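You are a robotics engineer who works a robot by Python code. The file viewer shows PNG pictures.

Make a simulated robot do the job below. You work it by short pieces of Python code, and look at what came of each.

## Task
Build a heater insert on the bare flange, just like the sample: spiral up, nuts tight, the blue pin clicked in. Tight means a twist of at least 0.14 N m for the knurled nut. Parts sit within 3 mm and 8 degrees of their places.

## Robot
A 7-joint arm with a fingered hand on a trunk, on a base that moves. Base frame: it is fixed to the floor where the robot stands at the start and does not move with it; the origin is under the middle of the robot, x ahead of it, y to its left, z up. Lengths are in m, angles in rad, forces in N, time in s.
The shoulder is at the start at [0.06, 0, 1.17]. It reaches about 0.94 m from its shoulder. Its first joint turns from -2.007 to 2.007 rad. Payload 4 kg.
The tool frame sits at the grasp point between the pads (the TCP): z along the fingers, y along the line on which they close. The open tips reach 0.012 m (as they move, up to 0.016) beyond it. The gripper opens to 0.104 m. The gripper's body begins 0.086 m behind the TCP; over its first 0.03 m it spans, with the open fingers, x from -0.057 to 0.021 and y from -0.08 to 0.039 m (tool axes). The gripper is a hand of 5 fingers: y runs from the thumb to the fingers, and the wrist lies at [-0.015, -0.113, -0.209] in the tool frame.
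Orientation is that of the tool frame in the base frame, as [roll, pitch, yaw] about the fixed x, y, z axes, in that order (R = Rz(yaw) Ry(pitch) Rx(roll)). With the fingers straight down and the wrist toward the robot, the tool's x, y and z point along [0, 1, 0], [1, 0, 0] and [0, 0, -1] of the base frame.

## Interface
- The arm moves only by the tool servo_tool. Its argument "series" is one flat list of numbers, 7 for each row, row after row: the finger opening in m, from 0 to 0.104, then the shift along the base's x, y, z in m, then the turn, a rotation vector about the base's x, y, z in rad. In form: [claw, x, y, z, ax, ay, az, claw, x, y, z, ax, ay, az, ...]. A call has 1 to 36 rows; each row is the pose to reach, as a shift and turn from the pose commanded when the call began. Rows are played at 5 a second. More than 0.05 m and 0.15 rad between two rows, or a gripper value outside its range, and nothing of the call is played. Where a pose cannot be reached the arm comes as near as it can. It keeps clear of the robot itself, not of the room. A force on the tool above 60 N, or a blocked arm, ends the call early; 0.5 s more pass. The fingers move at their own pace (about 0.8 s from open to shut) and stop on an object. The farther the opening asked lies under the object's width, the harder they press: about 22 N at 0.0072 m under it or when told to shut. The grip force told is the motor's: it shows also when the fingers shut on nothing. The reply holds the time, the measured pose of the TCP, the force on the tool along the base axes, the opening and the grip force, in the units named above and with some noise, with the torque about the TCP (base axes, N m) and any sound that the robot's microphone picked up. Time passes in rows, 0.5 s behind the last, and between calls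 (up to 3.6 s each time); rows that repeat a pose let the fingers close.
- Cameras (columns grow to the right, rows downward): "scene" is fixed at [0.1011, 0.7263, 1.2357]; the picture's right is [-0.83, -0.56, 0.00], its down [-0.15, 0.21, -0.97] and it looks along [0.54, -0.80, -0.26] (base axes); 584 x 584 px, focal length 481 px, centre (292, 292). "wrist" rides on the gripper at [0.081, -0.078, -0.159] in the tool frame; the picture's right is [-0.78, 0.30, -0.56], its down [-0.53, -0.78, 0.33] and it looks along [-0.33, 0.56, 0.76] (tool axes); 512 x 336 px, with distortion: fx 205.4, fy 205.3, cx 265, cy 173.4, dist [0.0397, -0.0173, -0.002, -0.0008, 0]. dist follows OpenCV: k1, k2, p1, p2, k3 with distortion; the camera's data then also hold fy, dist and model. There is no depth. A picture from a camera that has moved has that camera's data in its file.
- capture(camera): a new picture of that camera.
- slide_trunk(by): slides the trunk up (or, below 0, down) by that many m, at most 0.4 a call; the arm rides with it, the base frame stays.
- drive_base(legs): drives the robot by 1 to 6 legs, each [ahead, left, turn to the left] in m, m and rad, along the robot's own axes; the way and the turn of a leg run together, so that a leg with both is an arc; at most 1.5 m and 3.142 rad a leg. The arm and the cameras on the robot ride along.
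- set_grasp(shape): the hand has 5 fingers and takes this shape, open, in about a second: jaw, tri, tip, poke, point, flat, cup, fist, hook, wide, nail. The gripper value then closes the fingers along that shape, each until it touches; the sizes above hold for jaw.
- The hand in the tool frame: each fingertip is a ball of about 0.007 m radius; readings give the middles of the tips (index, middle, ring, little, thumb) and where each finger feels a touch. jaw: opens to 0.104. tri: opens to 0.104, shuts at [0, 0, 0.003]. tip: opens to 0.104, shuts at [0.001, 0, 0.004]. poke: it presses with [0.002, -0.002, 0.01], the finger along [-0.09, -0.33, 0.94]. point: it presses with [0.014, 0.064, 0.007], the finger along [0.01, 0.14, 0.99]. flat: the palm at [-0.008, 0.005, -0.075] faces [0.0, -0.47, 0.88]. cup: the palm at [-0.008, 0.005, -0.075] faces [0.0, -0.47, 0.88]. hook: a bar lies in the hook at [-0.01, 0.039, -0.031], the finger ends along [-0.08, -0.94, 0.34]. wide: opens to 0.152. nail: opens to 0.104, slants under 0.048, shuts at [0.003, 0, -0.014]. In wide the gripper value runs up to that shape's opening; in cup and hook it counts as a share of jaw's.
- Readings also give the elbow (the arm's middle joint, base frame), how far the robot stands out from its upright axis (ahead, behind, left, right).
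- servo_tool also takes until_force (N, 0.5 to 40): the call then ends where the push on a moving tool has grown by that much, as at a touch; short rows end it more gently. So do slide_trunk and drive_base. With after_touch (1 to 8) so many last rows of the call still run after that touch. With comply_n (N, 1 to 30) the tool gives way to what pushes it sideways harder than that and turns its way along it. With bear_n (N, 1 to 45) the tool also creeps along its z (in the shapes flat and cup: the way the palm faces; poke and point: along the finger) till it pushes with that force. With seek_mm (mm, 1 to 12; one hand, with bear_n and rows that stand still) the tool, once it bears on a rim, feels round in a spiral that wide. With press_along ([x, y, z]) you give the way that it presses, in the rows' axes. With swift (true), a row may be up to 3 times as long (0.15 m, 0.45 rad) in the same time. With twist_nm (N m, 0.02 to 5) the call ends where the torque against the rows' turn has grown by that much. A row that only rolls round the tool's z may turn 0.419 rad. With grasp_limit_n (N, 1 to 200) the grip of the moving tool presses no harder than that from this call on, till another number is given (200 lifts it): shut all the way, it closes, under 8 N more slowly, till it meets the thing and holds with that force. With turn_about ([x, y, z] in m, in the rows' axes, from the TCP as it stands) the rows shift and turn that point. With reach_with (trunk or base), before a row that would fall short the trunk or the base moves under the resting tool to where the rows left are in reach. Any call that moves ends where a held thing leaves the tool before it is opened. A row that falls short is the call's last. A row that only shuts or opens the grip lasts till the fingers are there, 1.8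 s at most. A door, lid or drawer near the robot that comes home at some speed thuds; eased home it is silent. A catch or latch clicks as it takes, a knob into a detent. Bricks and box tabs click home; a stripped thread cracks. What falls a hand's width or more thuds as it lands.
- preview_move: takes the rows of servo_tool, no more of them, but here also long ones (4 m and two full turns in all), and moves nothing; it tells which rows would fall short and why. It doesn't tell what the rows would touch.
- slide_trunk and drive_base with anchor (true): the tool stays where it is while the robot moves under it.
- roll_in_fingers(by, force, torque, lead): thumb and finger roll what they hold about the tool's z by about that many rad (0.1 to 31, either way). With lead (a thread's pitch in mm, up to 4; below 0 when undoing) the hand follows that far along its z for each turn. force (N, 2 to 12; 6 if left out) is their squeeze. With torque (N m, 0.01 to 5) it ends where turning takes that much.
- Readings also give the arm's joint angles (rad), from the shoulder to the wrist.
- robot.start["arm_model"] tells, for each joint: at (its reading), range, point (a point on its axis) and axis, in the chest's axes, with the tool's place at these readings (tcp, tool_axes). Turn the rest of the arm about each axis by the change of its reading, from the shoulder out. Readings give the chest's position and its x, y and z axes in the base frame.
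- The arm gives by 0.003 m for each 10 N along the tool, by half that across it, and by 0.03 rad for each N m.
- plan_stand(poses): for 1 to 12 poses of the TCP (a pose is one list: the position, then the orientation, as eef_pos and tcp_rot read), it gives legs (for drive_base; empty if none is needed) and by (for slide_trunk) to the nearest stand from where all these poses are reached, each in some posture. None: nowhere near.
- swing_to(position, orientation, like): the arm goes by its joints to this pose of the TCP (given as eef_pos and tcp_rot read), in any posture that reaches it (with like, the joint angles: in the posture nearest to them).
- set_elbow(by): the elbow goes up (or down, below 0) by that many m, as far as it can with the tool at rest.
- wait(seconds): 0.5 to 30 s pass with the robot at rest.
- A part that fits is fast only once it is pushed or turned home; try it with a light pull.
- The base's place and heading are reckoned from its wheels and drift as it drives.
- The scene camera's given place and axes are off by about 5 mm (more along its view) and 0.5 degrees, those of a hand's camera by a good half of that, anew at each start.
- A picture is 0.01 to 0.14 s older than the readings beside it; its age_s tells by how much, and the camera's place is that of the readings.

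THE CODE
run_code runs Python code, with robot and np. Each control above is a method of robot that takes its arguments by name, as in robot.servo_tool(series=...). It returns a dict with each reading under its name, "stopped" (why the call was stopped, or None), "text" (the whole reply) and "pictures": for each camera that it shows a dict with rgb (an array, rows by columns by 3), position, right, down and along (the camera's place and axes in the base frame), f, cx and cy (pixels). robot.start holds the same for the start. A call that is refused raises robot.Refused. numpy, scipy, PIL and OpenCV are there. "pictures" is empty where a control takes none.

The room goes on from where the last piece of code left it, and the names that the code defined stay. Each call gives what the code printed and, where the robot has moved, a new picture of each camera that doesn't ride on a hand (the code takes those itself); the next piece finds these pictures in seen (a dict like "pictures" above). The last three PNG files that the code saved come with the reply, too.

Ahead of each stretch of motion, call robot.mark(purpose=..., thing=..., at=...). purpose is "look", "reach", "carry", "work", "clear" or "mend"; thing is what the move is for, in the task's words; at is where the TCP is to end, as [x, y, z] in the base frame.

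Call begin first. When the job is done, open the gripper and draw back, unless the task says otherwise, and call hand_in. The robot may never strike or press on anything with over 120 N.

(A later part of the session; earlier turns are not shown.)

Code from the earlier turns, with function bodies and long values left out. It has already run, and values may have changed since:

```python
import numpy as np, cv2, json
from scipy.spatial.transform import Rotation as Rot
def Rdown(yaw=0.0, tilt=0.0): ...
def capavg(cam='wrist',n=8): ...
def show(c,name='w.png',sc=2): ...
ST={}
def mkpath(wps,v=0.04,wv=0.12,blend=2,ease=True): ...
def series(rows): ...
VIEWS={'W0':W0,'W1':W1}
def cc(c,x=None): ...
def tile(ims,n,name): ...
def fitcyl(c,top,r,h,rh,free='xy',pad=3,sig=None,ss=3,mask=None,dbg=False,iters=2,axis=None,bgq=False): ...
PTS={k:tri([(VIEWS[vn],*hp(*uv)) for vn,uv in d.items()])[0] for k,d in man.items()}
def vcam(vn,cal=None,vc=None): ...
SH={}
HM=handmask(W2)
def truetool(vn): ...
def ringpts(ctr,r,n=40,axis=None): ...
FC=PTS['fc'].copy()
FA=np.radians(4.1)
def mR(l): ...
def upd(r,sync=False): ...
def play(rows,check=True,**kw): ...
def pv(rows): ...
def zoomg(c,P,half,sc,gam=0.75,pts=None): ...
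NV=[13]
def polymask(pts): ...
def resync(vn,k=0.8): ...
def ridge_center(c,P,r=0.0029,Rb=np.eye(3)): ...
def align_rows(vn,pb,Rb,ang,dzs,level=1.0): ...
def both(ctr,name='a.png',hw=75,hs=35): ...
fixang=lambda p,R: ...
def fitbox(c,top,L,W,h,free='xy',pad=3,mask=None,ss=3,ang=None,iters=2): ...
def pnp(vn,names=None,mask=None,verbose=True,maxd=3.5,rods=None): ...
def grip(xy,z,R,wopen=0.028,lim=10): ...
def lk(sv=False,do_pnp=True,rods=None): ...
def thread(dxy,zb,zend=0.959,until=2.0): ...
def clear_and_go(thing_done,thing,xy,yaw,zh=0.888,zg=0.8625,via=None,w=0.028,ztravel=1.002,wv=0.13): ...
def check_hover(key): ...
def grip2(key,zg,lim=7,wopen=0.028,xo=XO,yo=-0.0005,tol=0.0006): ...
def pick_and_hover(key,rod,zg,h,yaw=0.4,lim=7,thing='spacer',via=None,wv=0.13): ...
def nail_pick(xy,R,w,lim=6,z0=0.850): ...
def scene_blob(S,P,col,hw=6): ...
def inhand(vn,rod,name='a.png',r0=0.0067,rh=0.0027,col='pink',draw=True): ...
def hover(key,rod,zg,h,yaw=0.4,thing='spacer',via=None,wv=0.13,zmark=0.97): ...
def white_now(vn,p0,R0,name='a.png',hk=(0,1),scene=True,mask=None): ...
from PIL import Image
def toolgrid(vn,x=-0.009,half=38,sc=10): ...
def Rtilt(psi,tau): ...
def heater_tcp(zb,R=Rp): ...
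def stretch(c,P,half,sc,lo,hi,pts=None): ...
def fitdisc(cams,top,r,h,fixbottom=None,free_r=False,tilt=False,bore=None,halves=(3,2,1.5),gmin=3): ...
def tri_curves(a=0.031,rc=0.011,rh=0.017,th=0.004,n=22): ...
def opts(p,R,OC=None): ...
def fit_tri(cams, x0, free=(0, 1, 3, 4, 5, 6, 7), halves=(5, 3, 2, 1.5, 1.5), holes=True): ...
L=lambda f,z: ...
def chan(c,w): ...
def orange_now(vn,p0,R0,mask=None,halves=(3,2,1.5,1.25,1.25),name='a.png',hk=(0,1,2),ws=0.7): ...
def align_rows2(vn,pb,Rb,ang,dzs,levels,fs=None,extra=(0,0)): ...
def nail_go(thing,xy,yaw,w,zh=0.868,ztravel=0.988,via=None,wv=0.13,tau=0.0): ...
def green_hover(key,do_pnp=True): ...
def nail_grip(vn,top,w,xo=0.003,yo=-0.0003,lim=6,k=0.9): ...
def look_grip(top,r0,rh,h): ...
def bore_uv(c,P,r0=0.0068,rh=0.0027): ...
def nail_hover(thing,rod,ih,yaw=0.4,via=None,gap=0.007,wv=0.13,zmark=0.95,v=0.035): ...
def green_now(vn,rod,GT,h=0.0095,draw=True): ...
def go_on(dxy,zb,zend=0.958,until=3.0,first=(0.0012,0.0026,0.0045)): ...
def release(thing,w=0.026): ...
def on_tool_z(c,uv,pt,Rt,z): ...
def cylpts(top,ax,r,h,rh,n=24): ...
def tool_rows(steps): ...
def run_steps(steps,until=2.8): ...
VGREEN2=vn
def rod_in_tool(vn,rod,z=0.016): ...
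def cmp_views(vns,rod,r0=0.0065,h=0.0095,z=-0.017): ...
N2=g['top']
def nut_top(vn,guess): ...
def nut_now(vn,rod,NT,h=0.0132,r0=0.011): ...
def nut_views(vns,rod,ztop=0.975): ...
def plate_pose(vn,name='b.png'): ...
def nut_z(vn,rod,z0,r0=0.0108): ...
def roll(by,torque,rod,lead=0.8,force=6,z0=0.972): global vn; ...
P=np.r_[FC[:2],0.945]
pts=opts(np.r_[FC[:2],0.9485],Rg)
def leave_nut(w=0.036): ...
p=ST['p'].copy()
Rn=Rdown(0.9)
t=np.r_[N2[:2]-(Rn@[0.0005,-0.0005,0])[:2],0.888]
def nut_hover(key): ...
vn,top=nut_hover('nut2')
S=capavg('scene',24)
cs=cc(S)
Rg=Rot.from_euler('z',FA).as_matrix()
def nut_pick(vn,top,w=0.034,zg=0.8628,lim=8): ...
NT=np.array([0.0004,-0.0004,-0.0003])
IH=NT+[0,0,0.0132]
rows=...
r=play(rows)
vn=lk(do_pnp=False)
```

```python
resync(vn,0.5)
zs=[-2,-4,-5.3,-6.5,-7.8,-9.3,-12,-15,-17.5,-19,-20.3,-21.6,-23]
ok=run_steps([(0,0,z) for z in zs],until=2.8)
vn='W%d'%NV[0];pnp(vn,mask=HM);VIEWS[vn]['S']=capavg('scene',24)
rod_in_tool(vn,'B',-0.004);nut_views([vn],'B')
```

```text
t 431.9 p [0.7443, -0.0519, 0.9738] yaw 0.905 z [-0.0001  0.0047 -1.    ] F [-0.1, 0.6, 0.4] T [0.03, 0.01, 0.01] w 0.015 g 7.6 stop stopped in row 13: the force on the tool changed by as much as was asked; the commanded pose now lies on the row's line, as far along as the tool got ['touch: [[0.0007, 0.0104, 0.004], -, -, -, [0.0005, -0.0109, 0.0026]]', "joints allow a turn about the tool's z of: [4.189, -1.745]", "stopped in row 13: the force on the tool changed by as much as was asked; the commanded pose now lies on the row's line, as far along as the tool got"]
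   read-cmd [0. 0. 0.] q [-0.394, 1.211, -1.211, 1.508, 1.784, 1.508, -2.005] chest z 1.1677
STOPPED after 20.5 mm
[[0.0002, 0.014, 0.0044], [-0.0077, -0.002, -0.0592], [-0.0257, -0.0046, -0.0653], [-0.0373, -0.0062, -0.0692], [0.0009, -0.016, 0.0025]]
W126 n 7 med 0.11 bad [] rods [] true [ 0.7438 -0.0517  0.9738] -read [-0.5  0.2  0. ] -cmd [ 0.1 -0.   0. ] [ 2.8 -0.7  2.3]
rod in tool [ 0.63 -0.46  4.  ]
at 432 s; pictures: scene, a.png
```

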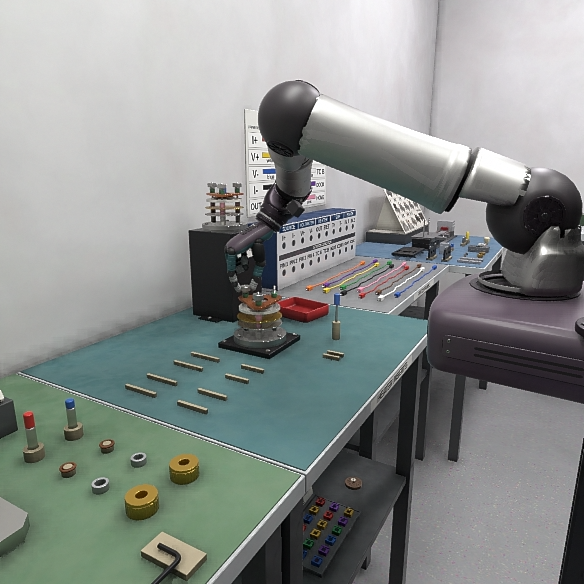

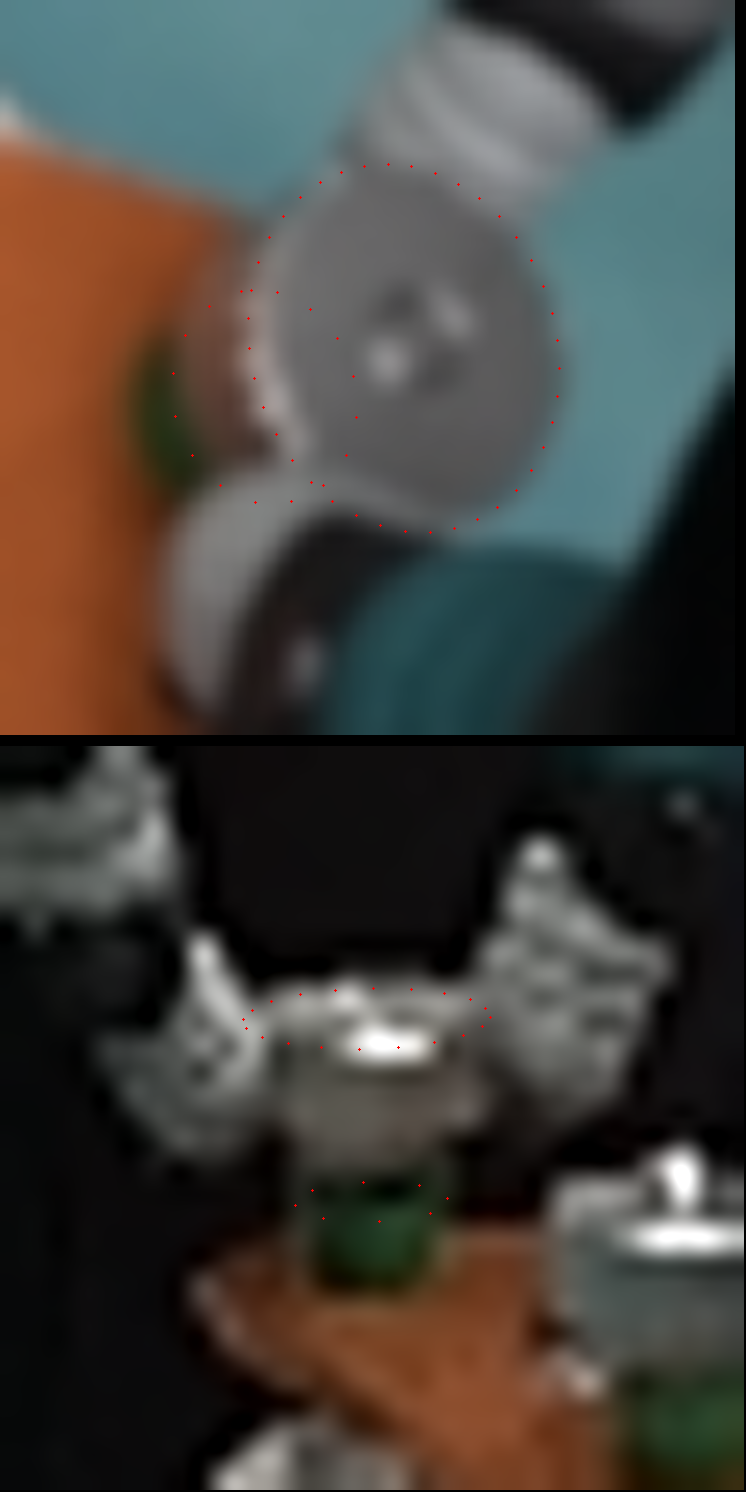

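```python
robot.mark(purpose='work',thing='knurled nut',at=[float(ST['p'][0]),float(ST['p'][1]),0.971])
resync(vn,0.5)
r=roll(16.0,0.035,'B',lead=1.0,z0=0.973)
```

```text
['time_s: 475.7', 'eef_pos: [0.7441, -0.0512, 0.971]', 'wrist_force: [-0.3, 0.4, 0.3]', 'wrist_torque: [0.03, 0.0, 0.01]', 'gripper_width: 0.0231', 'grasp_force: 0.2', 'fingers rolled: 16.022', 'strokes: 22'] None
W127 n 7 med 0.10 bad [] rods [] true [ 0.7434 -0.0519  0.971 ] -read [-0.7 -0.7  0. ] -cmd [-0.4 -0.2  0. ] [ 1.6 -1.2  2.6]
W127 nut top z 0.9732 16 sd 0.18
at 476 s; pictures: scene, a.png, b.png
```

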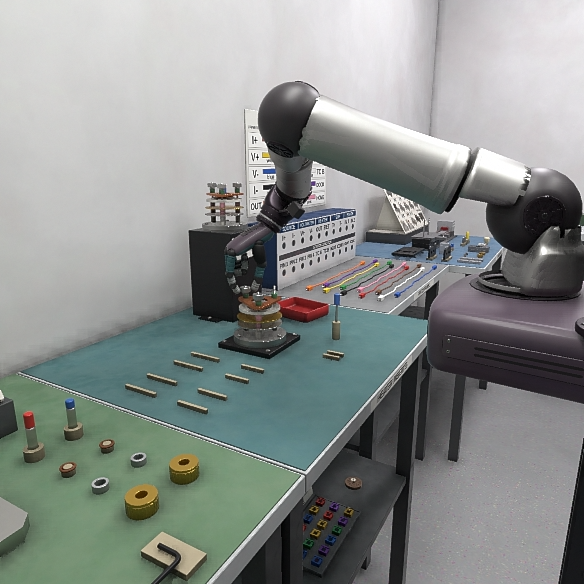

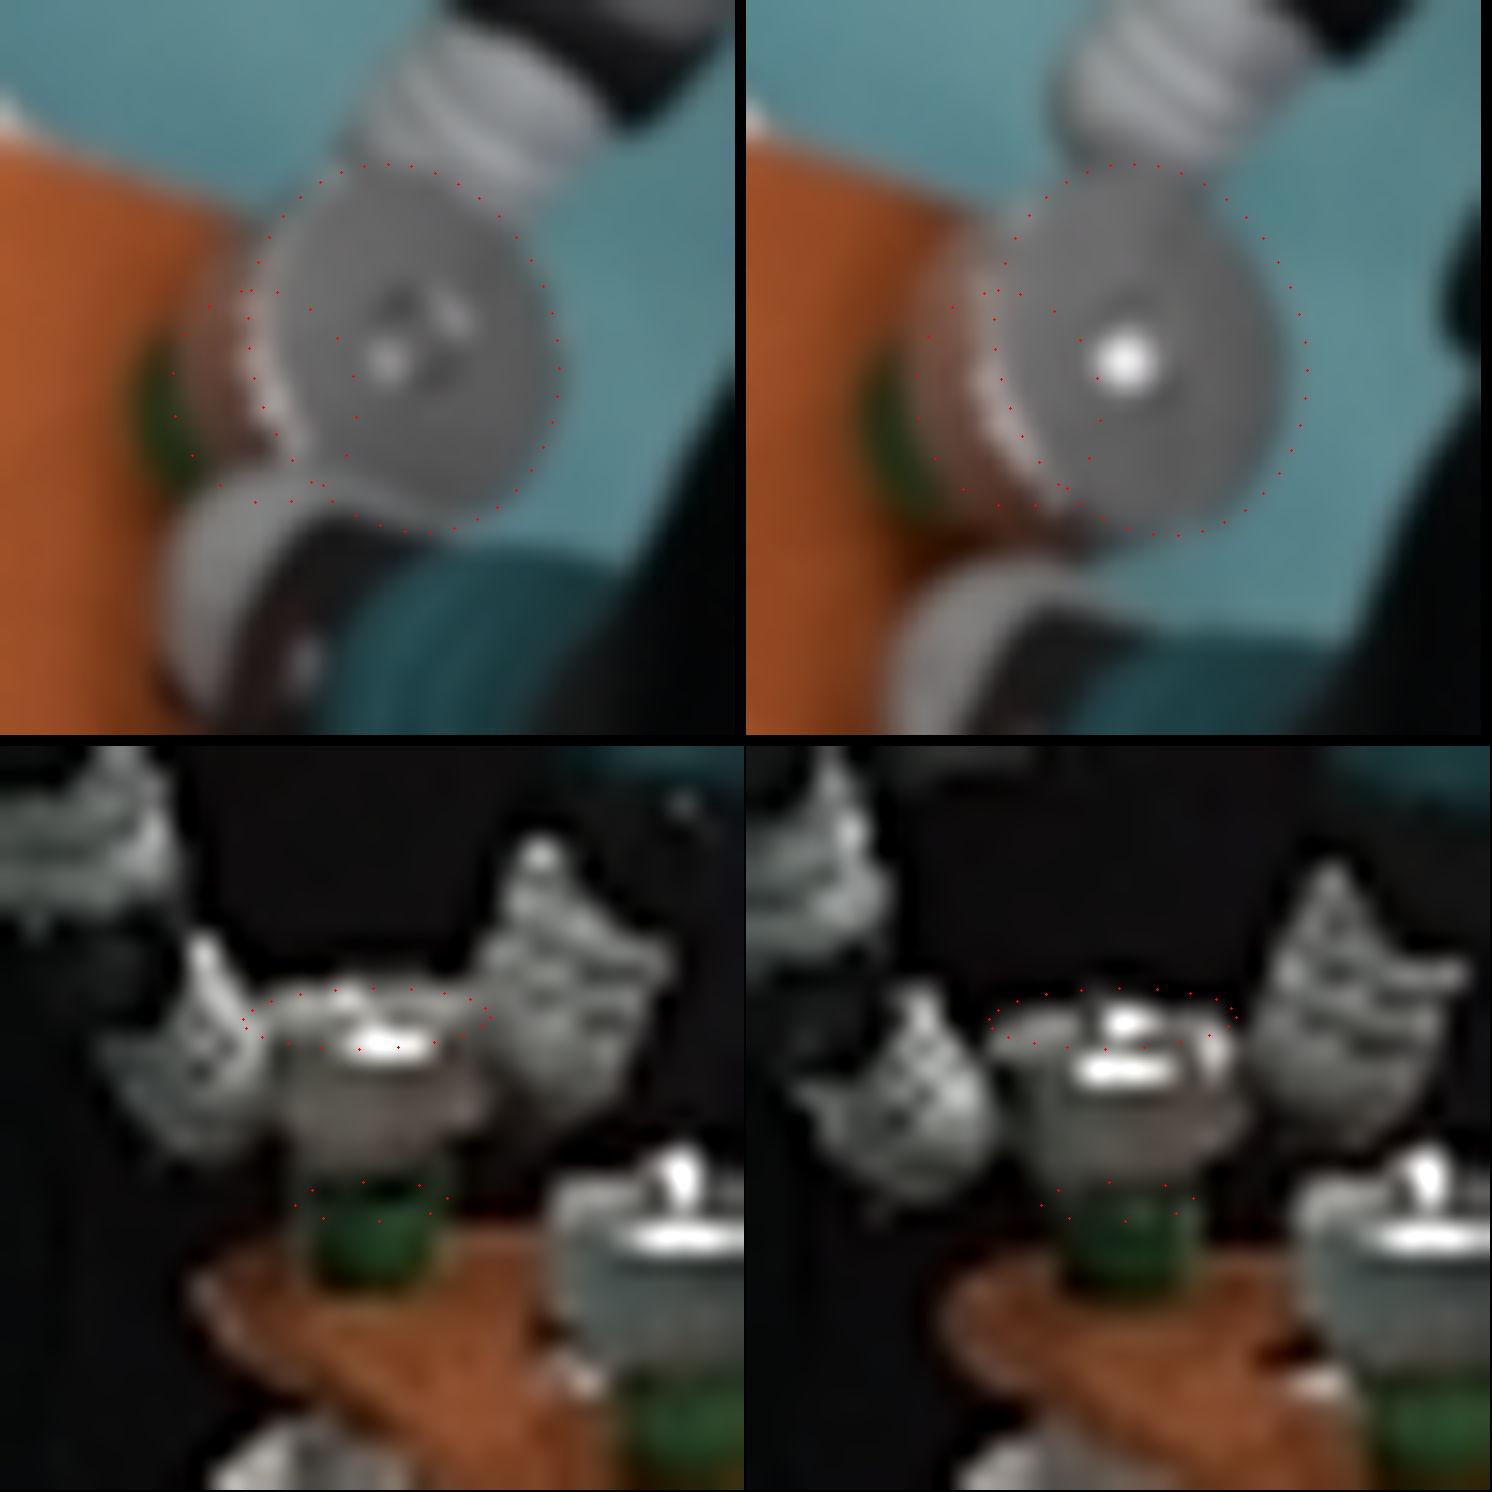

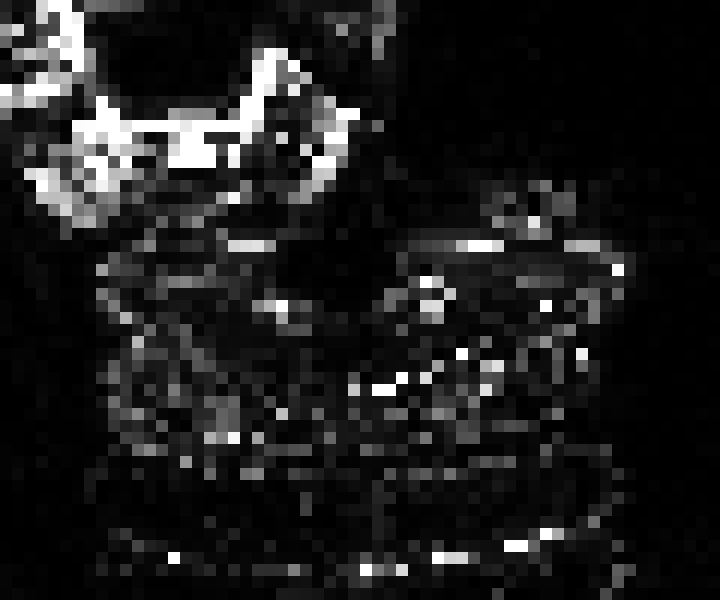

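```python
r=roll(6.0,0.2,'B',lead=1.0,force=10,z0=0.9728);print(r['text'])
```

```text
['time_s: 535.9', 'eef_pos: [0.7281, -0.0467, 0.9717]', 'wrist_force: [0.3, 0.3, -0.5]', 'wrist_torque: [-0.01, -0.05, -0.01]', 'gripper_width: 0.0354', 'grasp_force: 0.0', 'fingers rolled: 5.847', 'strokes: 9', 'stopped: it turns too hard, or the strokes slip, at about 0.08 N m'] it turns too hard, or the strokes slip, at about 0.08 N m
few features 0
numpy/_core/fromnumeric.py:3860: RuntimeWarning: Mean of empty slice.
  return _methods._mean(a, axis=axis, dtype=dtype,
numpy/_core/_methods.py:144: RuntimeWarning: invalid value encountered in scalar divide
  ret = ret.dtype.type(ret / rcount)
numpy/_core/_methods.py:222: RuntimeWarning: Degrees of freedom <= 0 for slice
  ret = _var(a, axis=axis, dtype=dtype, out=out, ddof=ddof,
numpy/_core/_methods.py:180: RuntimeWarning: invalid value encountered in divide
  arrmean = um.true_divide(arrmean, div, out=arrmean,
numpy/_core/_methods.py:214: RuntimeWarning: invalid value encountered in scalar divide
  ret = ret.dtype.type(ret / rcount)
W128 nut top z nan 0 sd nan
time_s: 535.9
eef_pos: [0.7281, -0.0467, 0.9717]
tcp_rot: [3.134, 0.002, 2.846]
wrist_force: [0.3, 0.3, -0.5]
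wrist_torque: [-0.01, -0.05, -0.01]
gripper_width: 0.0354
grasp_force: 0.0
shape: tip
fingertips: [[0.0001, 0.0257, 0.0041], [-0.0086, -0.004, -0.0464], [-0.0251, -0.0077, -0.0555], [-0.0363, -0.0075, -0.0617], [0.0005, -0.0254, 0.0032]]
joint angles: [-0.284, 1.145, -1.051, 1.398, 1.552, 1.587, -2.265]
elbow: [0.4991, 0.0897, 1.3126]
trunk travel left (down, up): [-0.748, 0.242]
robot x, y, heading: [0.1359, -0.0012, 0.004]
stands out: [0.658, 0.276, 0.276, 0.276]
chest position: [0.1383, 0.0005, 1.1677]
chest axes: [[1.0, 0.0003, -0.002], [-0.0003, 1.0, -0.0006], [0.002, 0.0006, 1.0]]
fingers rolled: 5.847
strokes: 9
stopped: it turns too hard, or the strokes slip, at about 0.08 N m
at 536 s; pictures: scene, a.png, b.png
```

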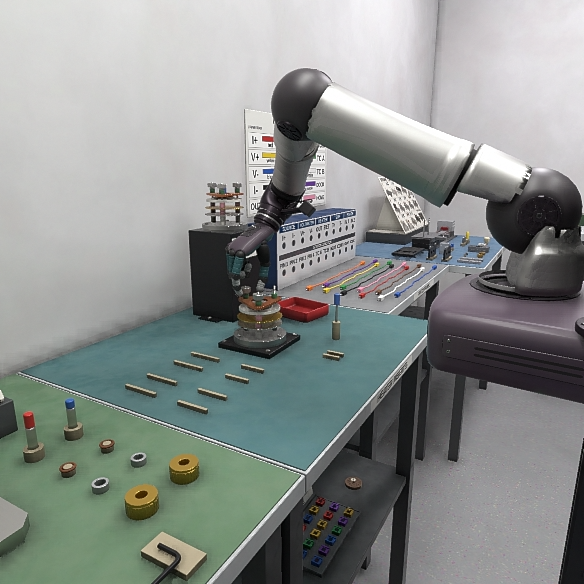

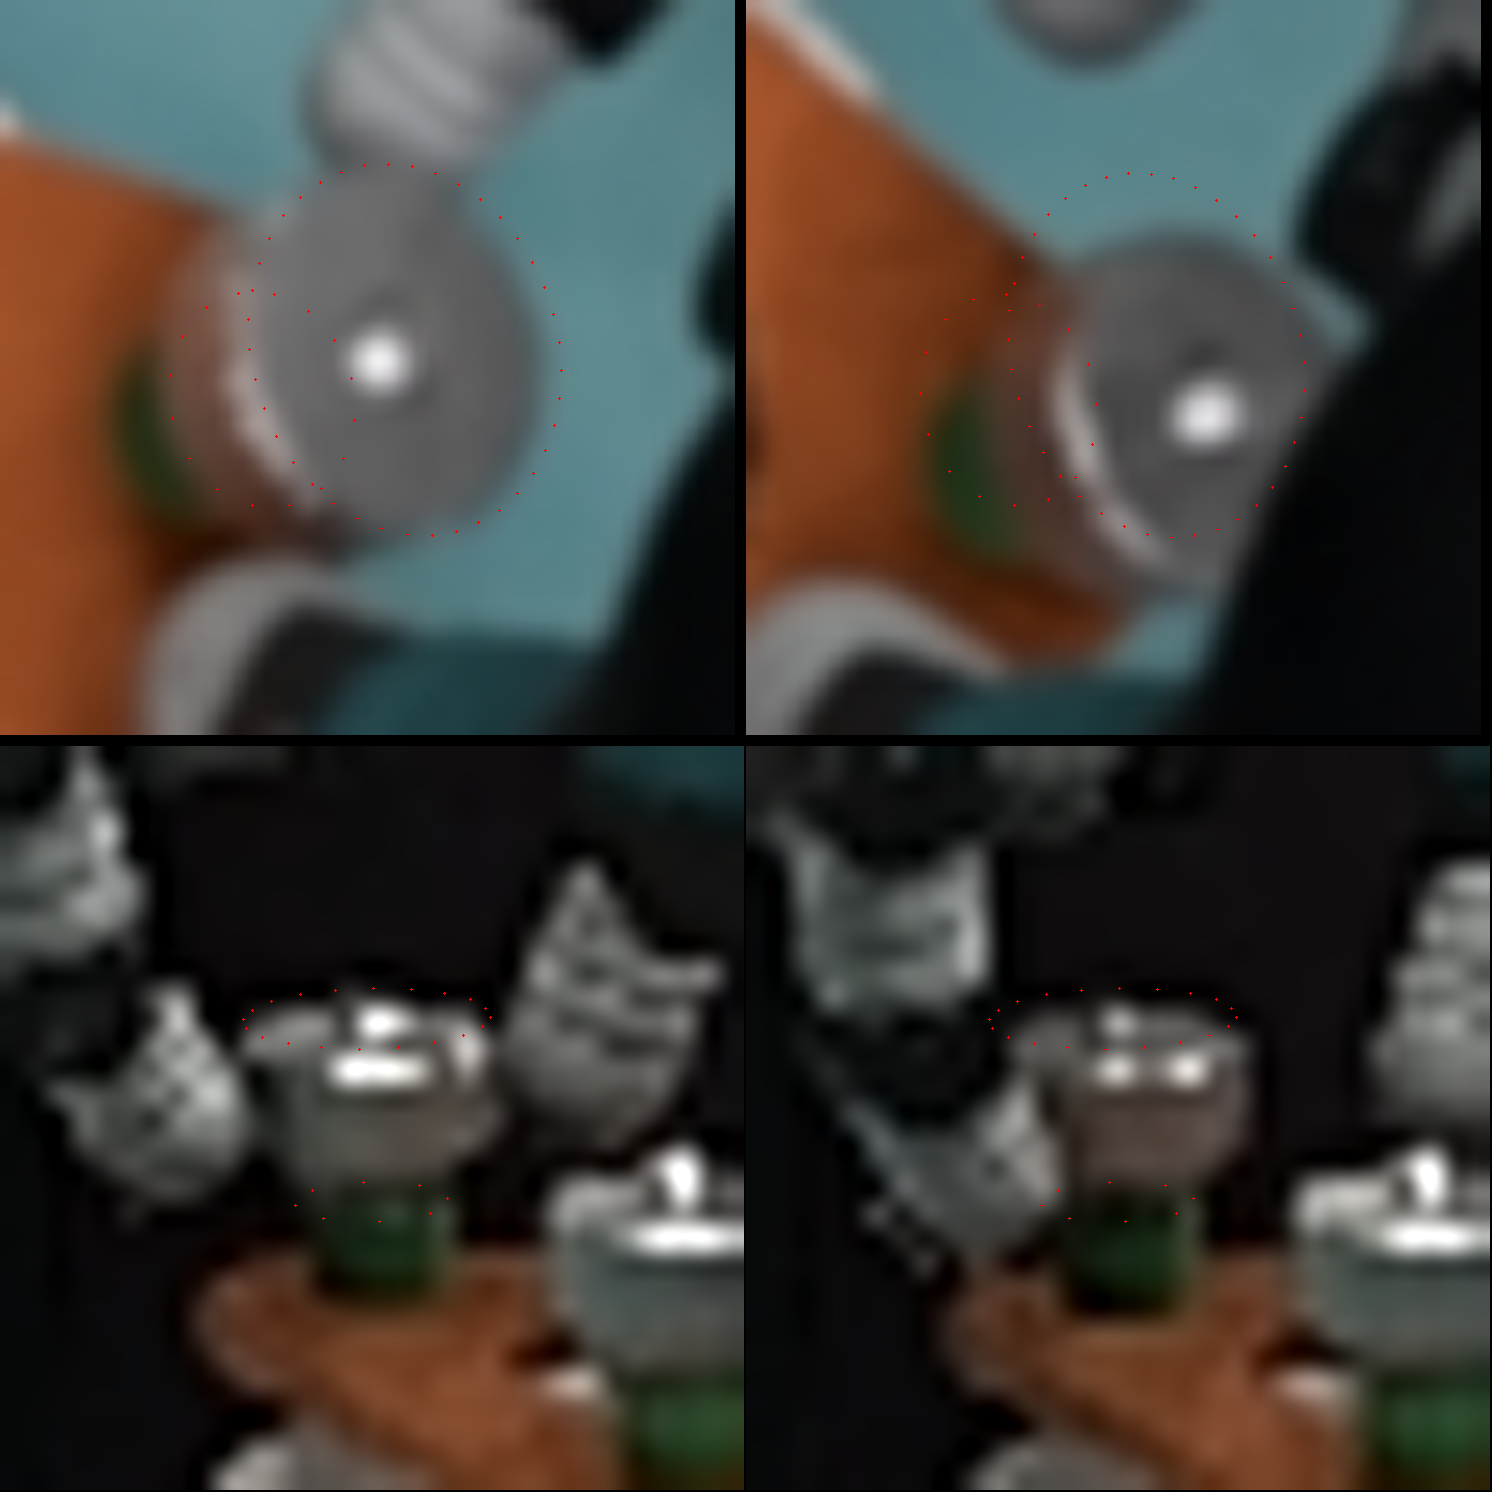

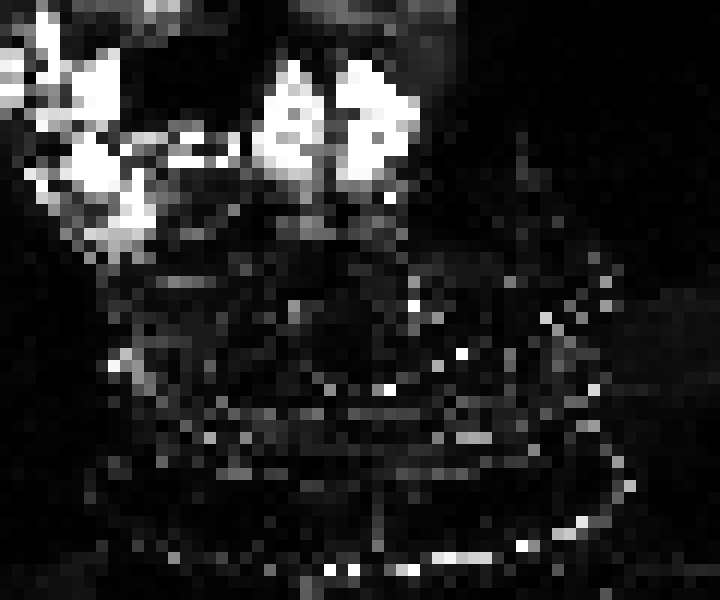

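```python
upd(r,sync=True);ST['w']=0.035
W=robot.capture(camera='wrist');print([k for k in W.keys()]);print(W['text'][:300])
N3=np.array([0.900,-0.3134,0.863])
c=vcam(VGREEN2);f=fitcyl(c,N3,0.0114,0.008,0.003,iters=3);print(f['top'],f['rms'])
PTS['nut3']=N3;SH['nut3']=SH['nut1']
p=ST['p'].copy();R=ST['R'];Rn=Rdown(0.45);t=np.r_[N3[:2]-(Rn@[0.0005,-0.0005,0])[:2],0.890]
rows=mkpath([(np.r_[p[:2],1.008],R,0.036,0.02),(np.r_[0.755,-0.21,1.0],Rdown(0.75),0.036),(np.r_[0.815,-0.315,0.965],Rdown(0.5),0.036),(t+[-0.004,-0.004,0.035],Rn,0.036,0.03),(t,Rn,0.036,0.02),(t,Rn,0.036)],0.04,0.13,1.5)
HP=np.array([[0.012,0.048,-0.03],[0.024,0.035,-0.075],[0.024,-0.02,-0.1],[0.105,-0.06,-0.159],[0.09,-0.045,-0.14],[0.03,-0.113,-0.209],[-0.058,0.03,-0.07]])
def boxdist(P):
    a=0.078;q=(P[:,:2]-[0.918,-0.187])@np.array([[np.cos(a),-np.sin(a)],[np.sin(a),np.cos(a)]]);d=np.clip(np.abs(q)-0.066,0,None);return np.linalg.norm(d,axis=1)
for r_ in rows: print(r_[0].round(3),'%.2f'%np.arctan2(r_[1][1,1],r_[1][0,1]),boxdist(HP@r_[1].T+r_[0]).round(3))
pv(rows+[(t-[0,0,0.027],Rn,0.034)])
```

```text
['stopped', 'text', 'taken', 'pictures']
taken
[ 0.8999 -0.313   0.863 ] 8.194646024842909
[ 0.728 -0.047  0.979] 1.28 [0.174 0.178 0.163 0.243 0.227 0.183 0.106]
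[ 0.728 -0.047  0.996] 1.27 [0.173 0.178 0.162 0.243 0.227 0.183 0.106]
[ 0.731 -0.064  1.006] 1.22 [0.157 0.163 0.155 0.239 0.222 0.186 0.087]
[ 0.737 -0.1    1.005] 1.10 [0.124 0.134 0.142 0.232 0.213 0.193 0.052]
[ 0.743 -0.139  1.003] 0.98 [0.093 0.108 0.136 0.225 0.204 0.199 0.041]
[ 0.75  -0.178  1.002] 0.85 [0.075 0.093 0.132 0.218 0.196 0.203 0.039]
[ 0.76  -0.215  0.997] 0.74 [0.063 0.081 0.124 0.206 0.185 0.201 0.034]
[ 0.777 -0.248  0.987] 0.66 [0.046 0.063 0.109 0.187 0.166 0.192 0.028]
[ 0.796 -0.281  0.976] 0.58 [0.027 0.044 0.093 0.167 0.146 0.183 0.055]
[ 0.816 -0.308  0.965] 0.51 [0.017 0.026 0.081 0.144 0.124 0.174 0.086]
[ 0.84  -0.316  0.953] 0.48 [0.026 0.021 0.065 0.118 0.098 0.155 0.098]
[ 0.867 -0.317  0.94 ] 0.47 [0.03  0.024 0.05  0.09  0.071 0.134 0.102]
[ 0.89  -0.317  0.926] 0.45 [0.033 0.026 0.046 0.067 0.047 0.116 0.104]
[ 0.899 -0.316  0.908] 0.45 [0.032 0.026 0.046 0.057 0.038 0.109 0.104]
[ 0.9   -0.314  0.894] 0.45 [0.031 0.024 0.044 0.056 0.036 0.106 0.102]
[ 0.901 -0.314  0.89 ] 0.45 [0.03  0.024 0.044 0.055 0.036 0.106 0.102]
17 would fall short: row 13, 14, 15, 16, 17 (row 13: joint 4 at its end (1 is at the shoulder); short by 0.011 m and 0.0 rad; no clear posture reaches the last pose from here; it does with the base 0.1 m ahead and 0.0 to the left; it does with the tool turned by [-0.175, -0.489, 0.0] rad about the base axes; with reach_with the robot looks for a place from which the rows are in reach)
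fingertips at the last pose, as now bent (base frame): [[0.924, -0.303, 0.858], [0.901, -0.325, 0.909], [0.905, -0.34, 0.917], [0.909, -0.351, 0.924], [0.877, -0.326, 0.859]]
at 536 s; pictures: scene
```

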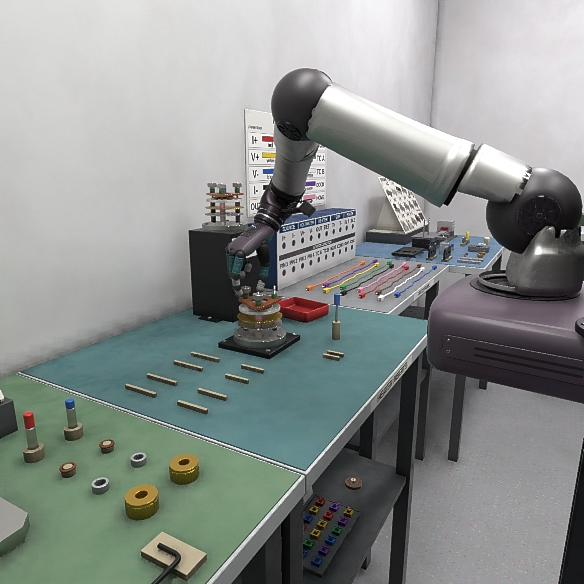

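```python
print({k:v for k,v in ST.items() if k!='r'})
print(ST['r']['text'])
print(HP.shape, HP.min(0),HP.max(0))
print({k:v for k,v in PTS.items()})
```

```text
{'p': array([ 0.7281, -0.0467,  0.9717]), 'R': array([[-0.9566,  0.2913,  0.0041],
       [ 0.2913,  0.9566,  0.0067],
       [-0.002 ,  0.0076, -1.    ]]), 'w': 0.035, 'mp': array([ 0.7281, -0.0467,  0.9717]), 'mR': array([[-0.9566,  0.2913,  0.0041],
       [ 0.2913,  0.9566,  0.0067],
       [-0.002 ,  0.0076, -1.    ]])}
time_s: 535.9
eef_pos: [0.7281, -0.0467, 0.9717]
tcp_rot: [3.134, 0.002, 2.846]
wrist_force: [0.3, 0.3, -0.5]
wrist_torque: [-0.01, -0.05, -0.01]
gripper_width: 0.0354
grasp_force: 0.0
shape: tip
fingertips: [[0.0001, 0.0257, 0.0041], [-0.0086, -0.004, -0.0464], [-0.0251, -0.0077, -0.0555], [-0.0363, -0.0075, -0.0617], [0.0005, -0.0254, 0.0032]]
joint angles: [-0.284, 1.145, -1.051, 1.398, 1.552, 1.587, -2.265]
elbow: [0.4991, 0.0897, 1.3126]
trunk travel left (down, up): [-0.748, 0.242]
robot x, y, heading: [0.1359, -0.0012, 0.004]
stands out: [0.658, 0.276, 0.276, 0.276]
chest position: [0.1383, 0.0005, 1.1677]
chest axes: [[1.0, 0.0003, -0.002], [-0.0003, 1.0, -0.0006], [0.002, 0.0006, 1.0]]
fingers rolled: 5.847
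strokes: 9
stopped: it turns too hard, or the strokes slip, at about 0.08 N m
(7, 3) [-0.058 -0.113 -0.209] [ 0.105  0.048 -0.03 ]
{'whC': array([ 0.4982, -0.1765,  0.8719]), 'pinkF': array([ 0.4599, -0.1106,  0.864 ]), 'green1': array([0.5907, 0.0209, 0.8597]), 'green2': array([ 0.6265, -0.359 ,  0.8595]), 'pinkD': array([0.7016, 0.0719, 0.864 ]), 'pinkE': array([ 0.7089, -0.18  ,  0.8641]), 'pinkC': array([ 0.9776, -0.046 ,  0.8641]), 'whB': array([ 0.8207, -0.0986,  0.8719]), 'wc': array([ 0.4872, -0.0018,  0.8557]), 'wh1': array([0.4884, 0.0355, 0.8558]), 'wh2': array([ 0.4535, -0.0161,  0.8558]), 'wh3': array([ 0.5157, -0.0203,  0.8557]), 'fc': array([ 0.707 , -0.0543,  0.876 ]), 'heater': array([ 0.9033, -0.0529,  0.8576]), 'steel': array([ 0.5279, -0.2996,  0.8525]), 'pin': array([ 0.5852, -0.1735,  0.9525]), 'scr1': array([ 0.6484, -0.0035,  0.8645]), 'scr2': array([ 0.6562, -0.1133,  0.865 ]), 'rodL': array([ 0.6853, -0.0233,  0.9756]), 'rodB': array([ 0.7409, -0.0502,  0.9759]), 'rodR': array([ 0.6894, -0.0854,  0.9763]), 'whA': array([0.869 , 0.2667, 0.8718]), 'pinkB': array([0.8796, 0.1825, 0.864 ]), 'greenA': array([0.9405, 0.2344, 0.8598]), 'pinkA': array([0.9386, 0.2744, 0.8639]), 'gold': array([0.8807, 0.1276, 0.8517]), 'nut1': array([0.6842, 0.1293, 0.8632]), 'scr3': array([0.7578, 0.0046, 0.8648]), 'scr4': array([ 0.7686, -0.1093,  0.8537]), 'tab': array([ 0.912 , -0.1127,  0.8591]), 'D1': array([0.7479, 0.0737, 0.8575]), 'D2': array([0.7443, 0.1235, 0.8576]), 'D3': array([0.7398, 0.1944, 0.856 ]), 'D5': array([0.6334, 0.0653, 0.8575]), 'D6': array([0.6297, 0.1152, 0.8575]), 'D9': array([ 0.5378, -0.067 ,  0.8575]), 'D10': array([ 0.5394, -0.0869,  0.8574]), 'nut2': array([0.6731, 0.1826, 0.863 ]), 'nut3': array([ 0.9   , -0.3134,  0.863 ])}
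at 536 s; pictures: none, as the robot has not moved
```

```python
s=robot.capture(camera='scene')['pictures']['scene'];w=robot.capture(camera='wrist')['pictures']['wrist']
Image.fromarray(s['rgb']).resize((1168,1168),Image.LANCZOS).save('a.png')
Image.fromarray(w['rgb']).resize((1536,1008),Image.LANCZOS).save('b.png')
```

```text
at 536 s; pictures: a.png, b.png
```

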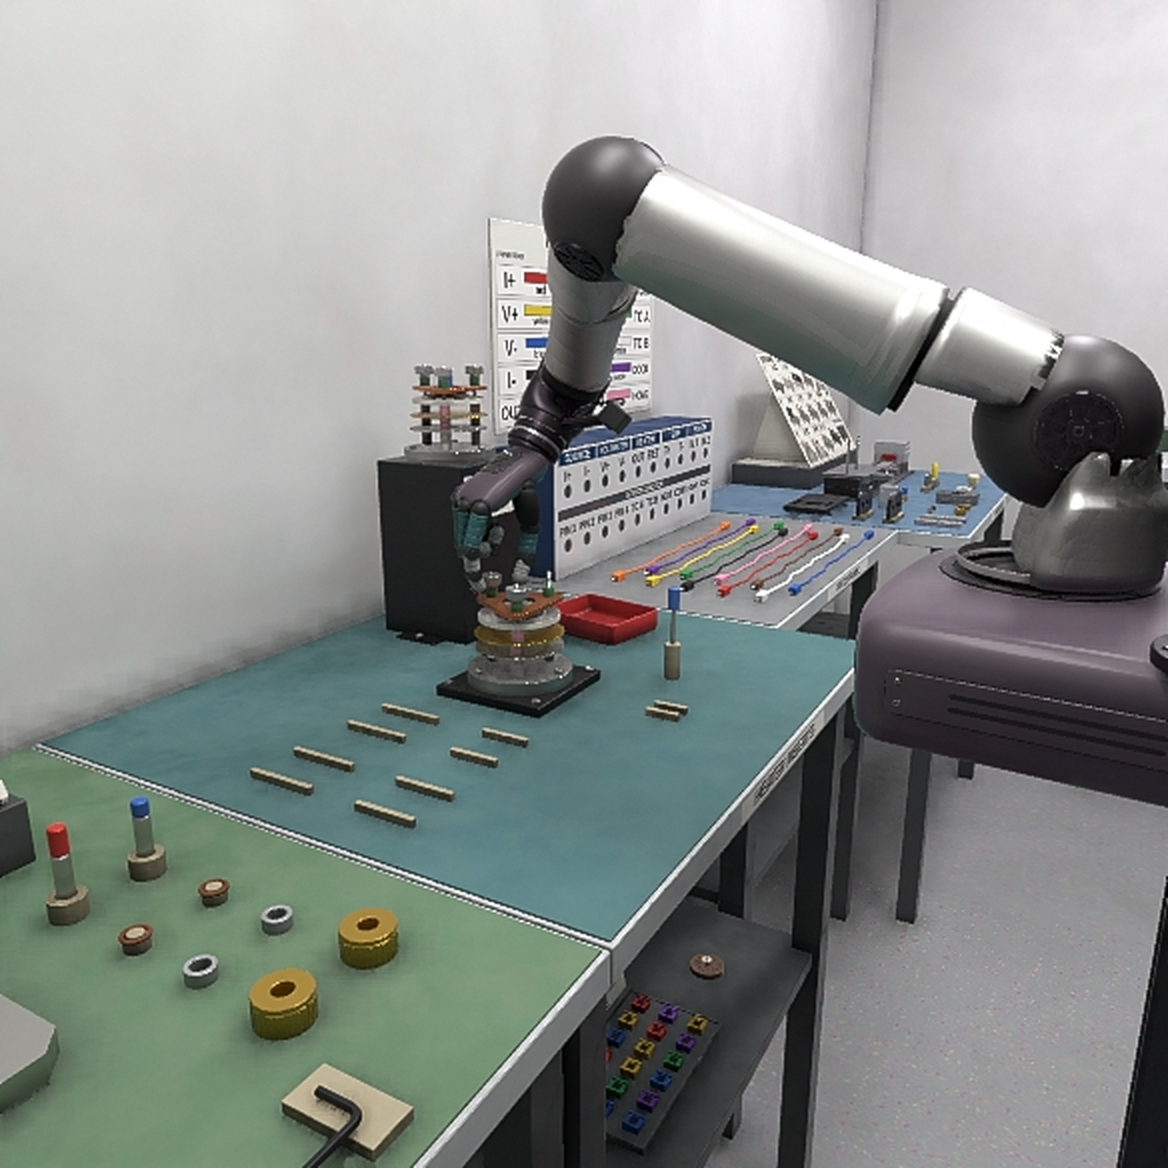

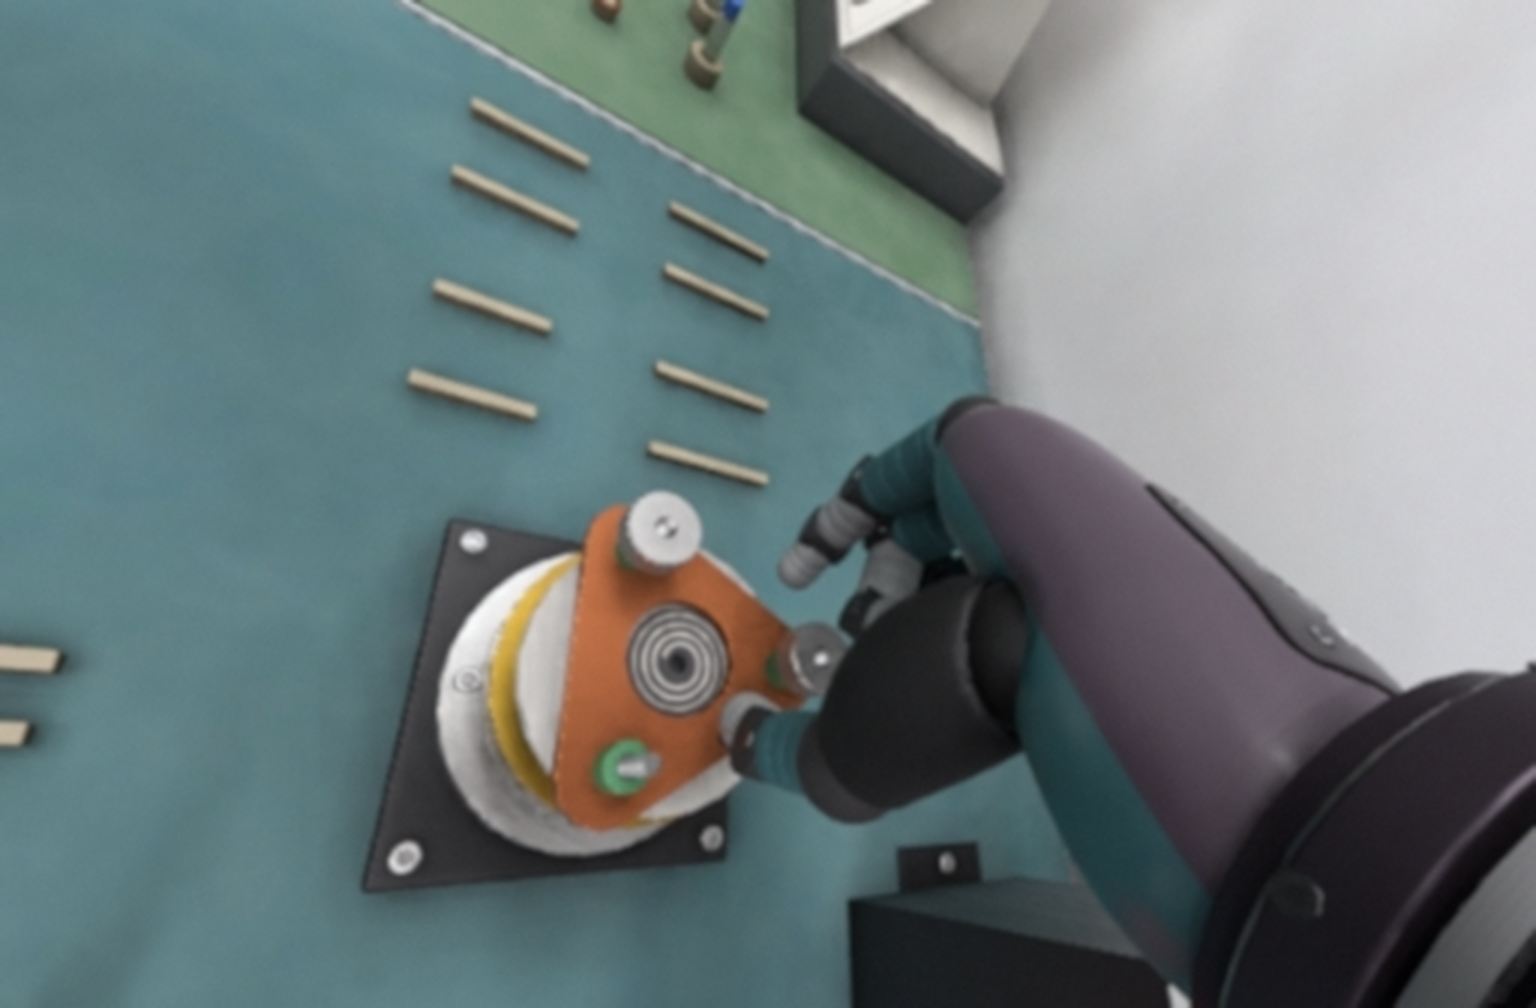

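```python
print(HP)
N3=PTS['nut3']
for psi in [-0.1,0.0,0.1,0.15,0.2,0.3]:
    R=Rdown(psi);p=np.r_[N3[:2],0.8628]
    rows=mkpath([((0.7281,-0.0467,1.008),None,0.036,0.02),((0.755,-0.21,1.0),Rdown((psi+0.6)/1.5),0.036),((0.815,-0.315,0.965),R,0.036),(np.r_[N3[:2],0.925],R,0.036),(p,R,0.036,0.02)],0.04,0.13,1.5)
    d=np.array([boxdist(HP@r[1].T+r[0]) for r in rows])
    print(psi,len(rows),d.min(0).round(3),robot.preview_move(series=series(rows))['text'][:200])
    print('   wrist dist',np.linalg.norm(p+R@[-0.015,-0.113,-0.209]-[0.198,0,1.168]))
```

```text
[[ 0.012  0.048 -0.03 ]
 [ 0.024  0.035 -0.075]
 [ 0.024 -0.02  -0.1  ]
 [ 0.105 -0.06  -0.159]
 [ 0.09  -0.045 -0.14 ]
 [ 0.03  -0.113 -0.209]
 [-0.058  0.03  -0.07 ]]
-0.1 20 [0.023 0.023 0.031 0.002 0.    0.068 0.044] every row is in reach
fingertips at the last pose, as now bent (base frame): [[0.926, -0.317, 0.858], [0.895, -0.323, 0.909], [0.89, -0.339, 0.917], [0.888, -0.349, 0.924], [0.874, -0.312, 0.859]]
   wrist dist 0.6749771073229405
0.0 19 [0.02  0.023 0.033 0.013 0.    0.075 0.044] every row is in reach
fingertips at the last pose, as now bent (base frame): [[0.926, -0.315, 0.858], [0.896, -0.323, 0.909], [0.893, -0.339, 0.917], [0.892, -0.35, 0.924], [0.874, -0.314, 0.859]]
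   wrist dist 0.6811916030016811
0.1 19 [0.021 0.023 0.035 0.024 0.009 0.082 0.043] every row is in reach
fingertips at the last pose, as now bent (base frame): [[0.926, -0.312, 0.858], [0.897, -0.324, 0.909], [0.895, -0.34, 0.917], [0.895, -0.351, 0.924], [0.874, -0.317, 0.859]]
   wrist dist 0.688433846679886
0.15 18 [0.016 0.024 0.036 0.029 0.013 0.085 0.042] every row is in reach
fingertips at the last pose, as now bent (base frame): [[0.926, -0.311, 0.858], [0.897, -0.324, 0.909], [0.897, -0.34, 0.917], [0.897, -0.351, 0.924], [0.874, -0.318, 0.859]]
   wrist dist 0.6924085120144269
0.2 18 [0.016 0.024 0.037 0.034 0.017 0.089 0.039] every row is in reach
fingertips at the last pose, as now bent (base frame): [[0.925, -0.309, 0.858], [0.898, -0.324, 0.909], [0.898, -0.34, 0.917], [0.899, -0.351, 0.924], [0.874, -0.32, 0.859]]
   wrist dist 0.6966006533107929
0.3 18 [0.016 0.022 0.039 0.043 0.026 0.096 0.035] would fall short: row 16, 17, 18 (row 16: joint 4 at its end (1 is at the shoulder); short by 0.01 m and 0.0 rad; the last pose is in reach with the trunk moved by -0.05 m; with reach_with the robot l
   wrist dist 0.7055798381159876
at 536 s; pictures: scene
```

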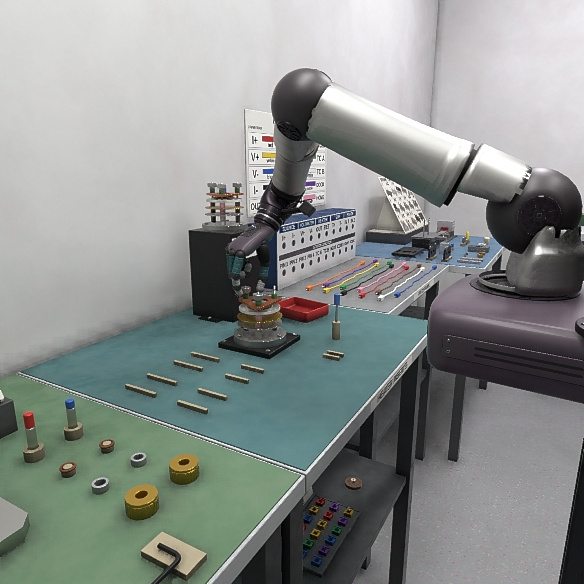

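```python
psi=0.12;R=Rdown(psi);p0=ST['p'].copy()
t=np.r_[N3[:2],0.892]
rows=mkpath([(p0+[0,0,0.012],None,0.036,0.012),(p0+[0,0,0.038],None,0.036,0.025),((0.742,-0.21,1.005),Rdown(0.55),0.036),((0.805,-0.328,0.965),Rdown(0.2),0.036),((0.885,-0.319,0.925),R,0.036,0.03),(t+[0,0,0.008],R,0.036,0.02),(t,R,0.036,0.015),(t,R,0.036)],0.04,0.13,1.5)
d=np.array([boxdist(HP@r[1].T+r[0]) for r in rows]);print(len(rows),d.min(0).round(3))
print(np.array([r[0] for r in rows]).round(3)[:6])
robot.mark(purpose='reach',thing='knurled nut',at=[float(N3[0]),float(N3[1]),0.863])
r=play(rows)
vn,top=nut_hover('nut3');show(VIEWS[vn],'w.png')
```

```text
18 [0.03  0.033 0.035 0.026 0.011 0.083 0.05 ]
[[ 0.728 -0.047  0.976]
 [ 0.728 -0.047  0.991]
 [ 0.729 -0.056  1.006]
 [ 0.731 -0.082  1.009]
 [ 0.734 -0.111  1.008]
 [ 0.736 -0.14   1.007]]
t 540.6 p [0.8999, -0.3128, 0.891] yaw 0.115 z [ 0.0023  0.0023 -1.    ] F [0.2, -0.8, 0.0] T [0.0, -0.05, -0.02] w 0.0356 g 0.0 stop None ["joints allow a turn about the tool's z of: [1.396, -0.175]"]
   read-cmd [-0.1  0.6 -1. ] q [0.339, 1.573, -1.094, 0.417, 1.698, 0.986, -1.051] chest z 1.168
few features 0
[ 0.8994 -0.3123  0.863 ] [ 0.8997 -0.3124  0.863 ] [ 0.9    -0.3134  0.863 ] in tool [ 1.2 -0.4 28.4]
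at 541 s; pictures: scene, a.png, w.png
```

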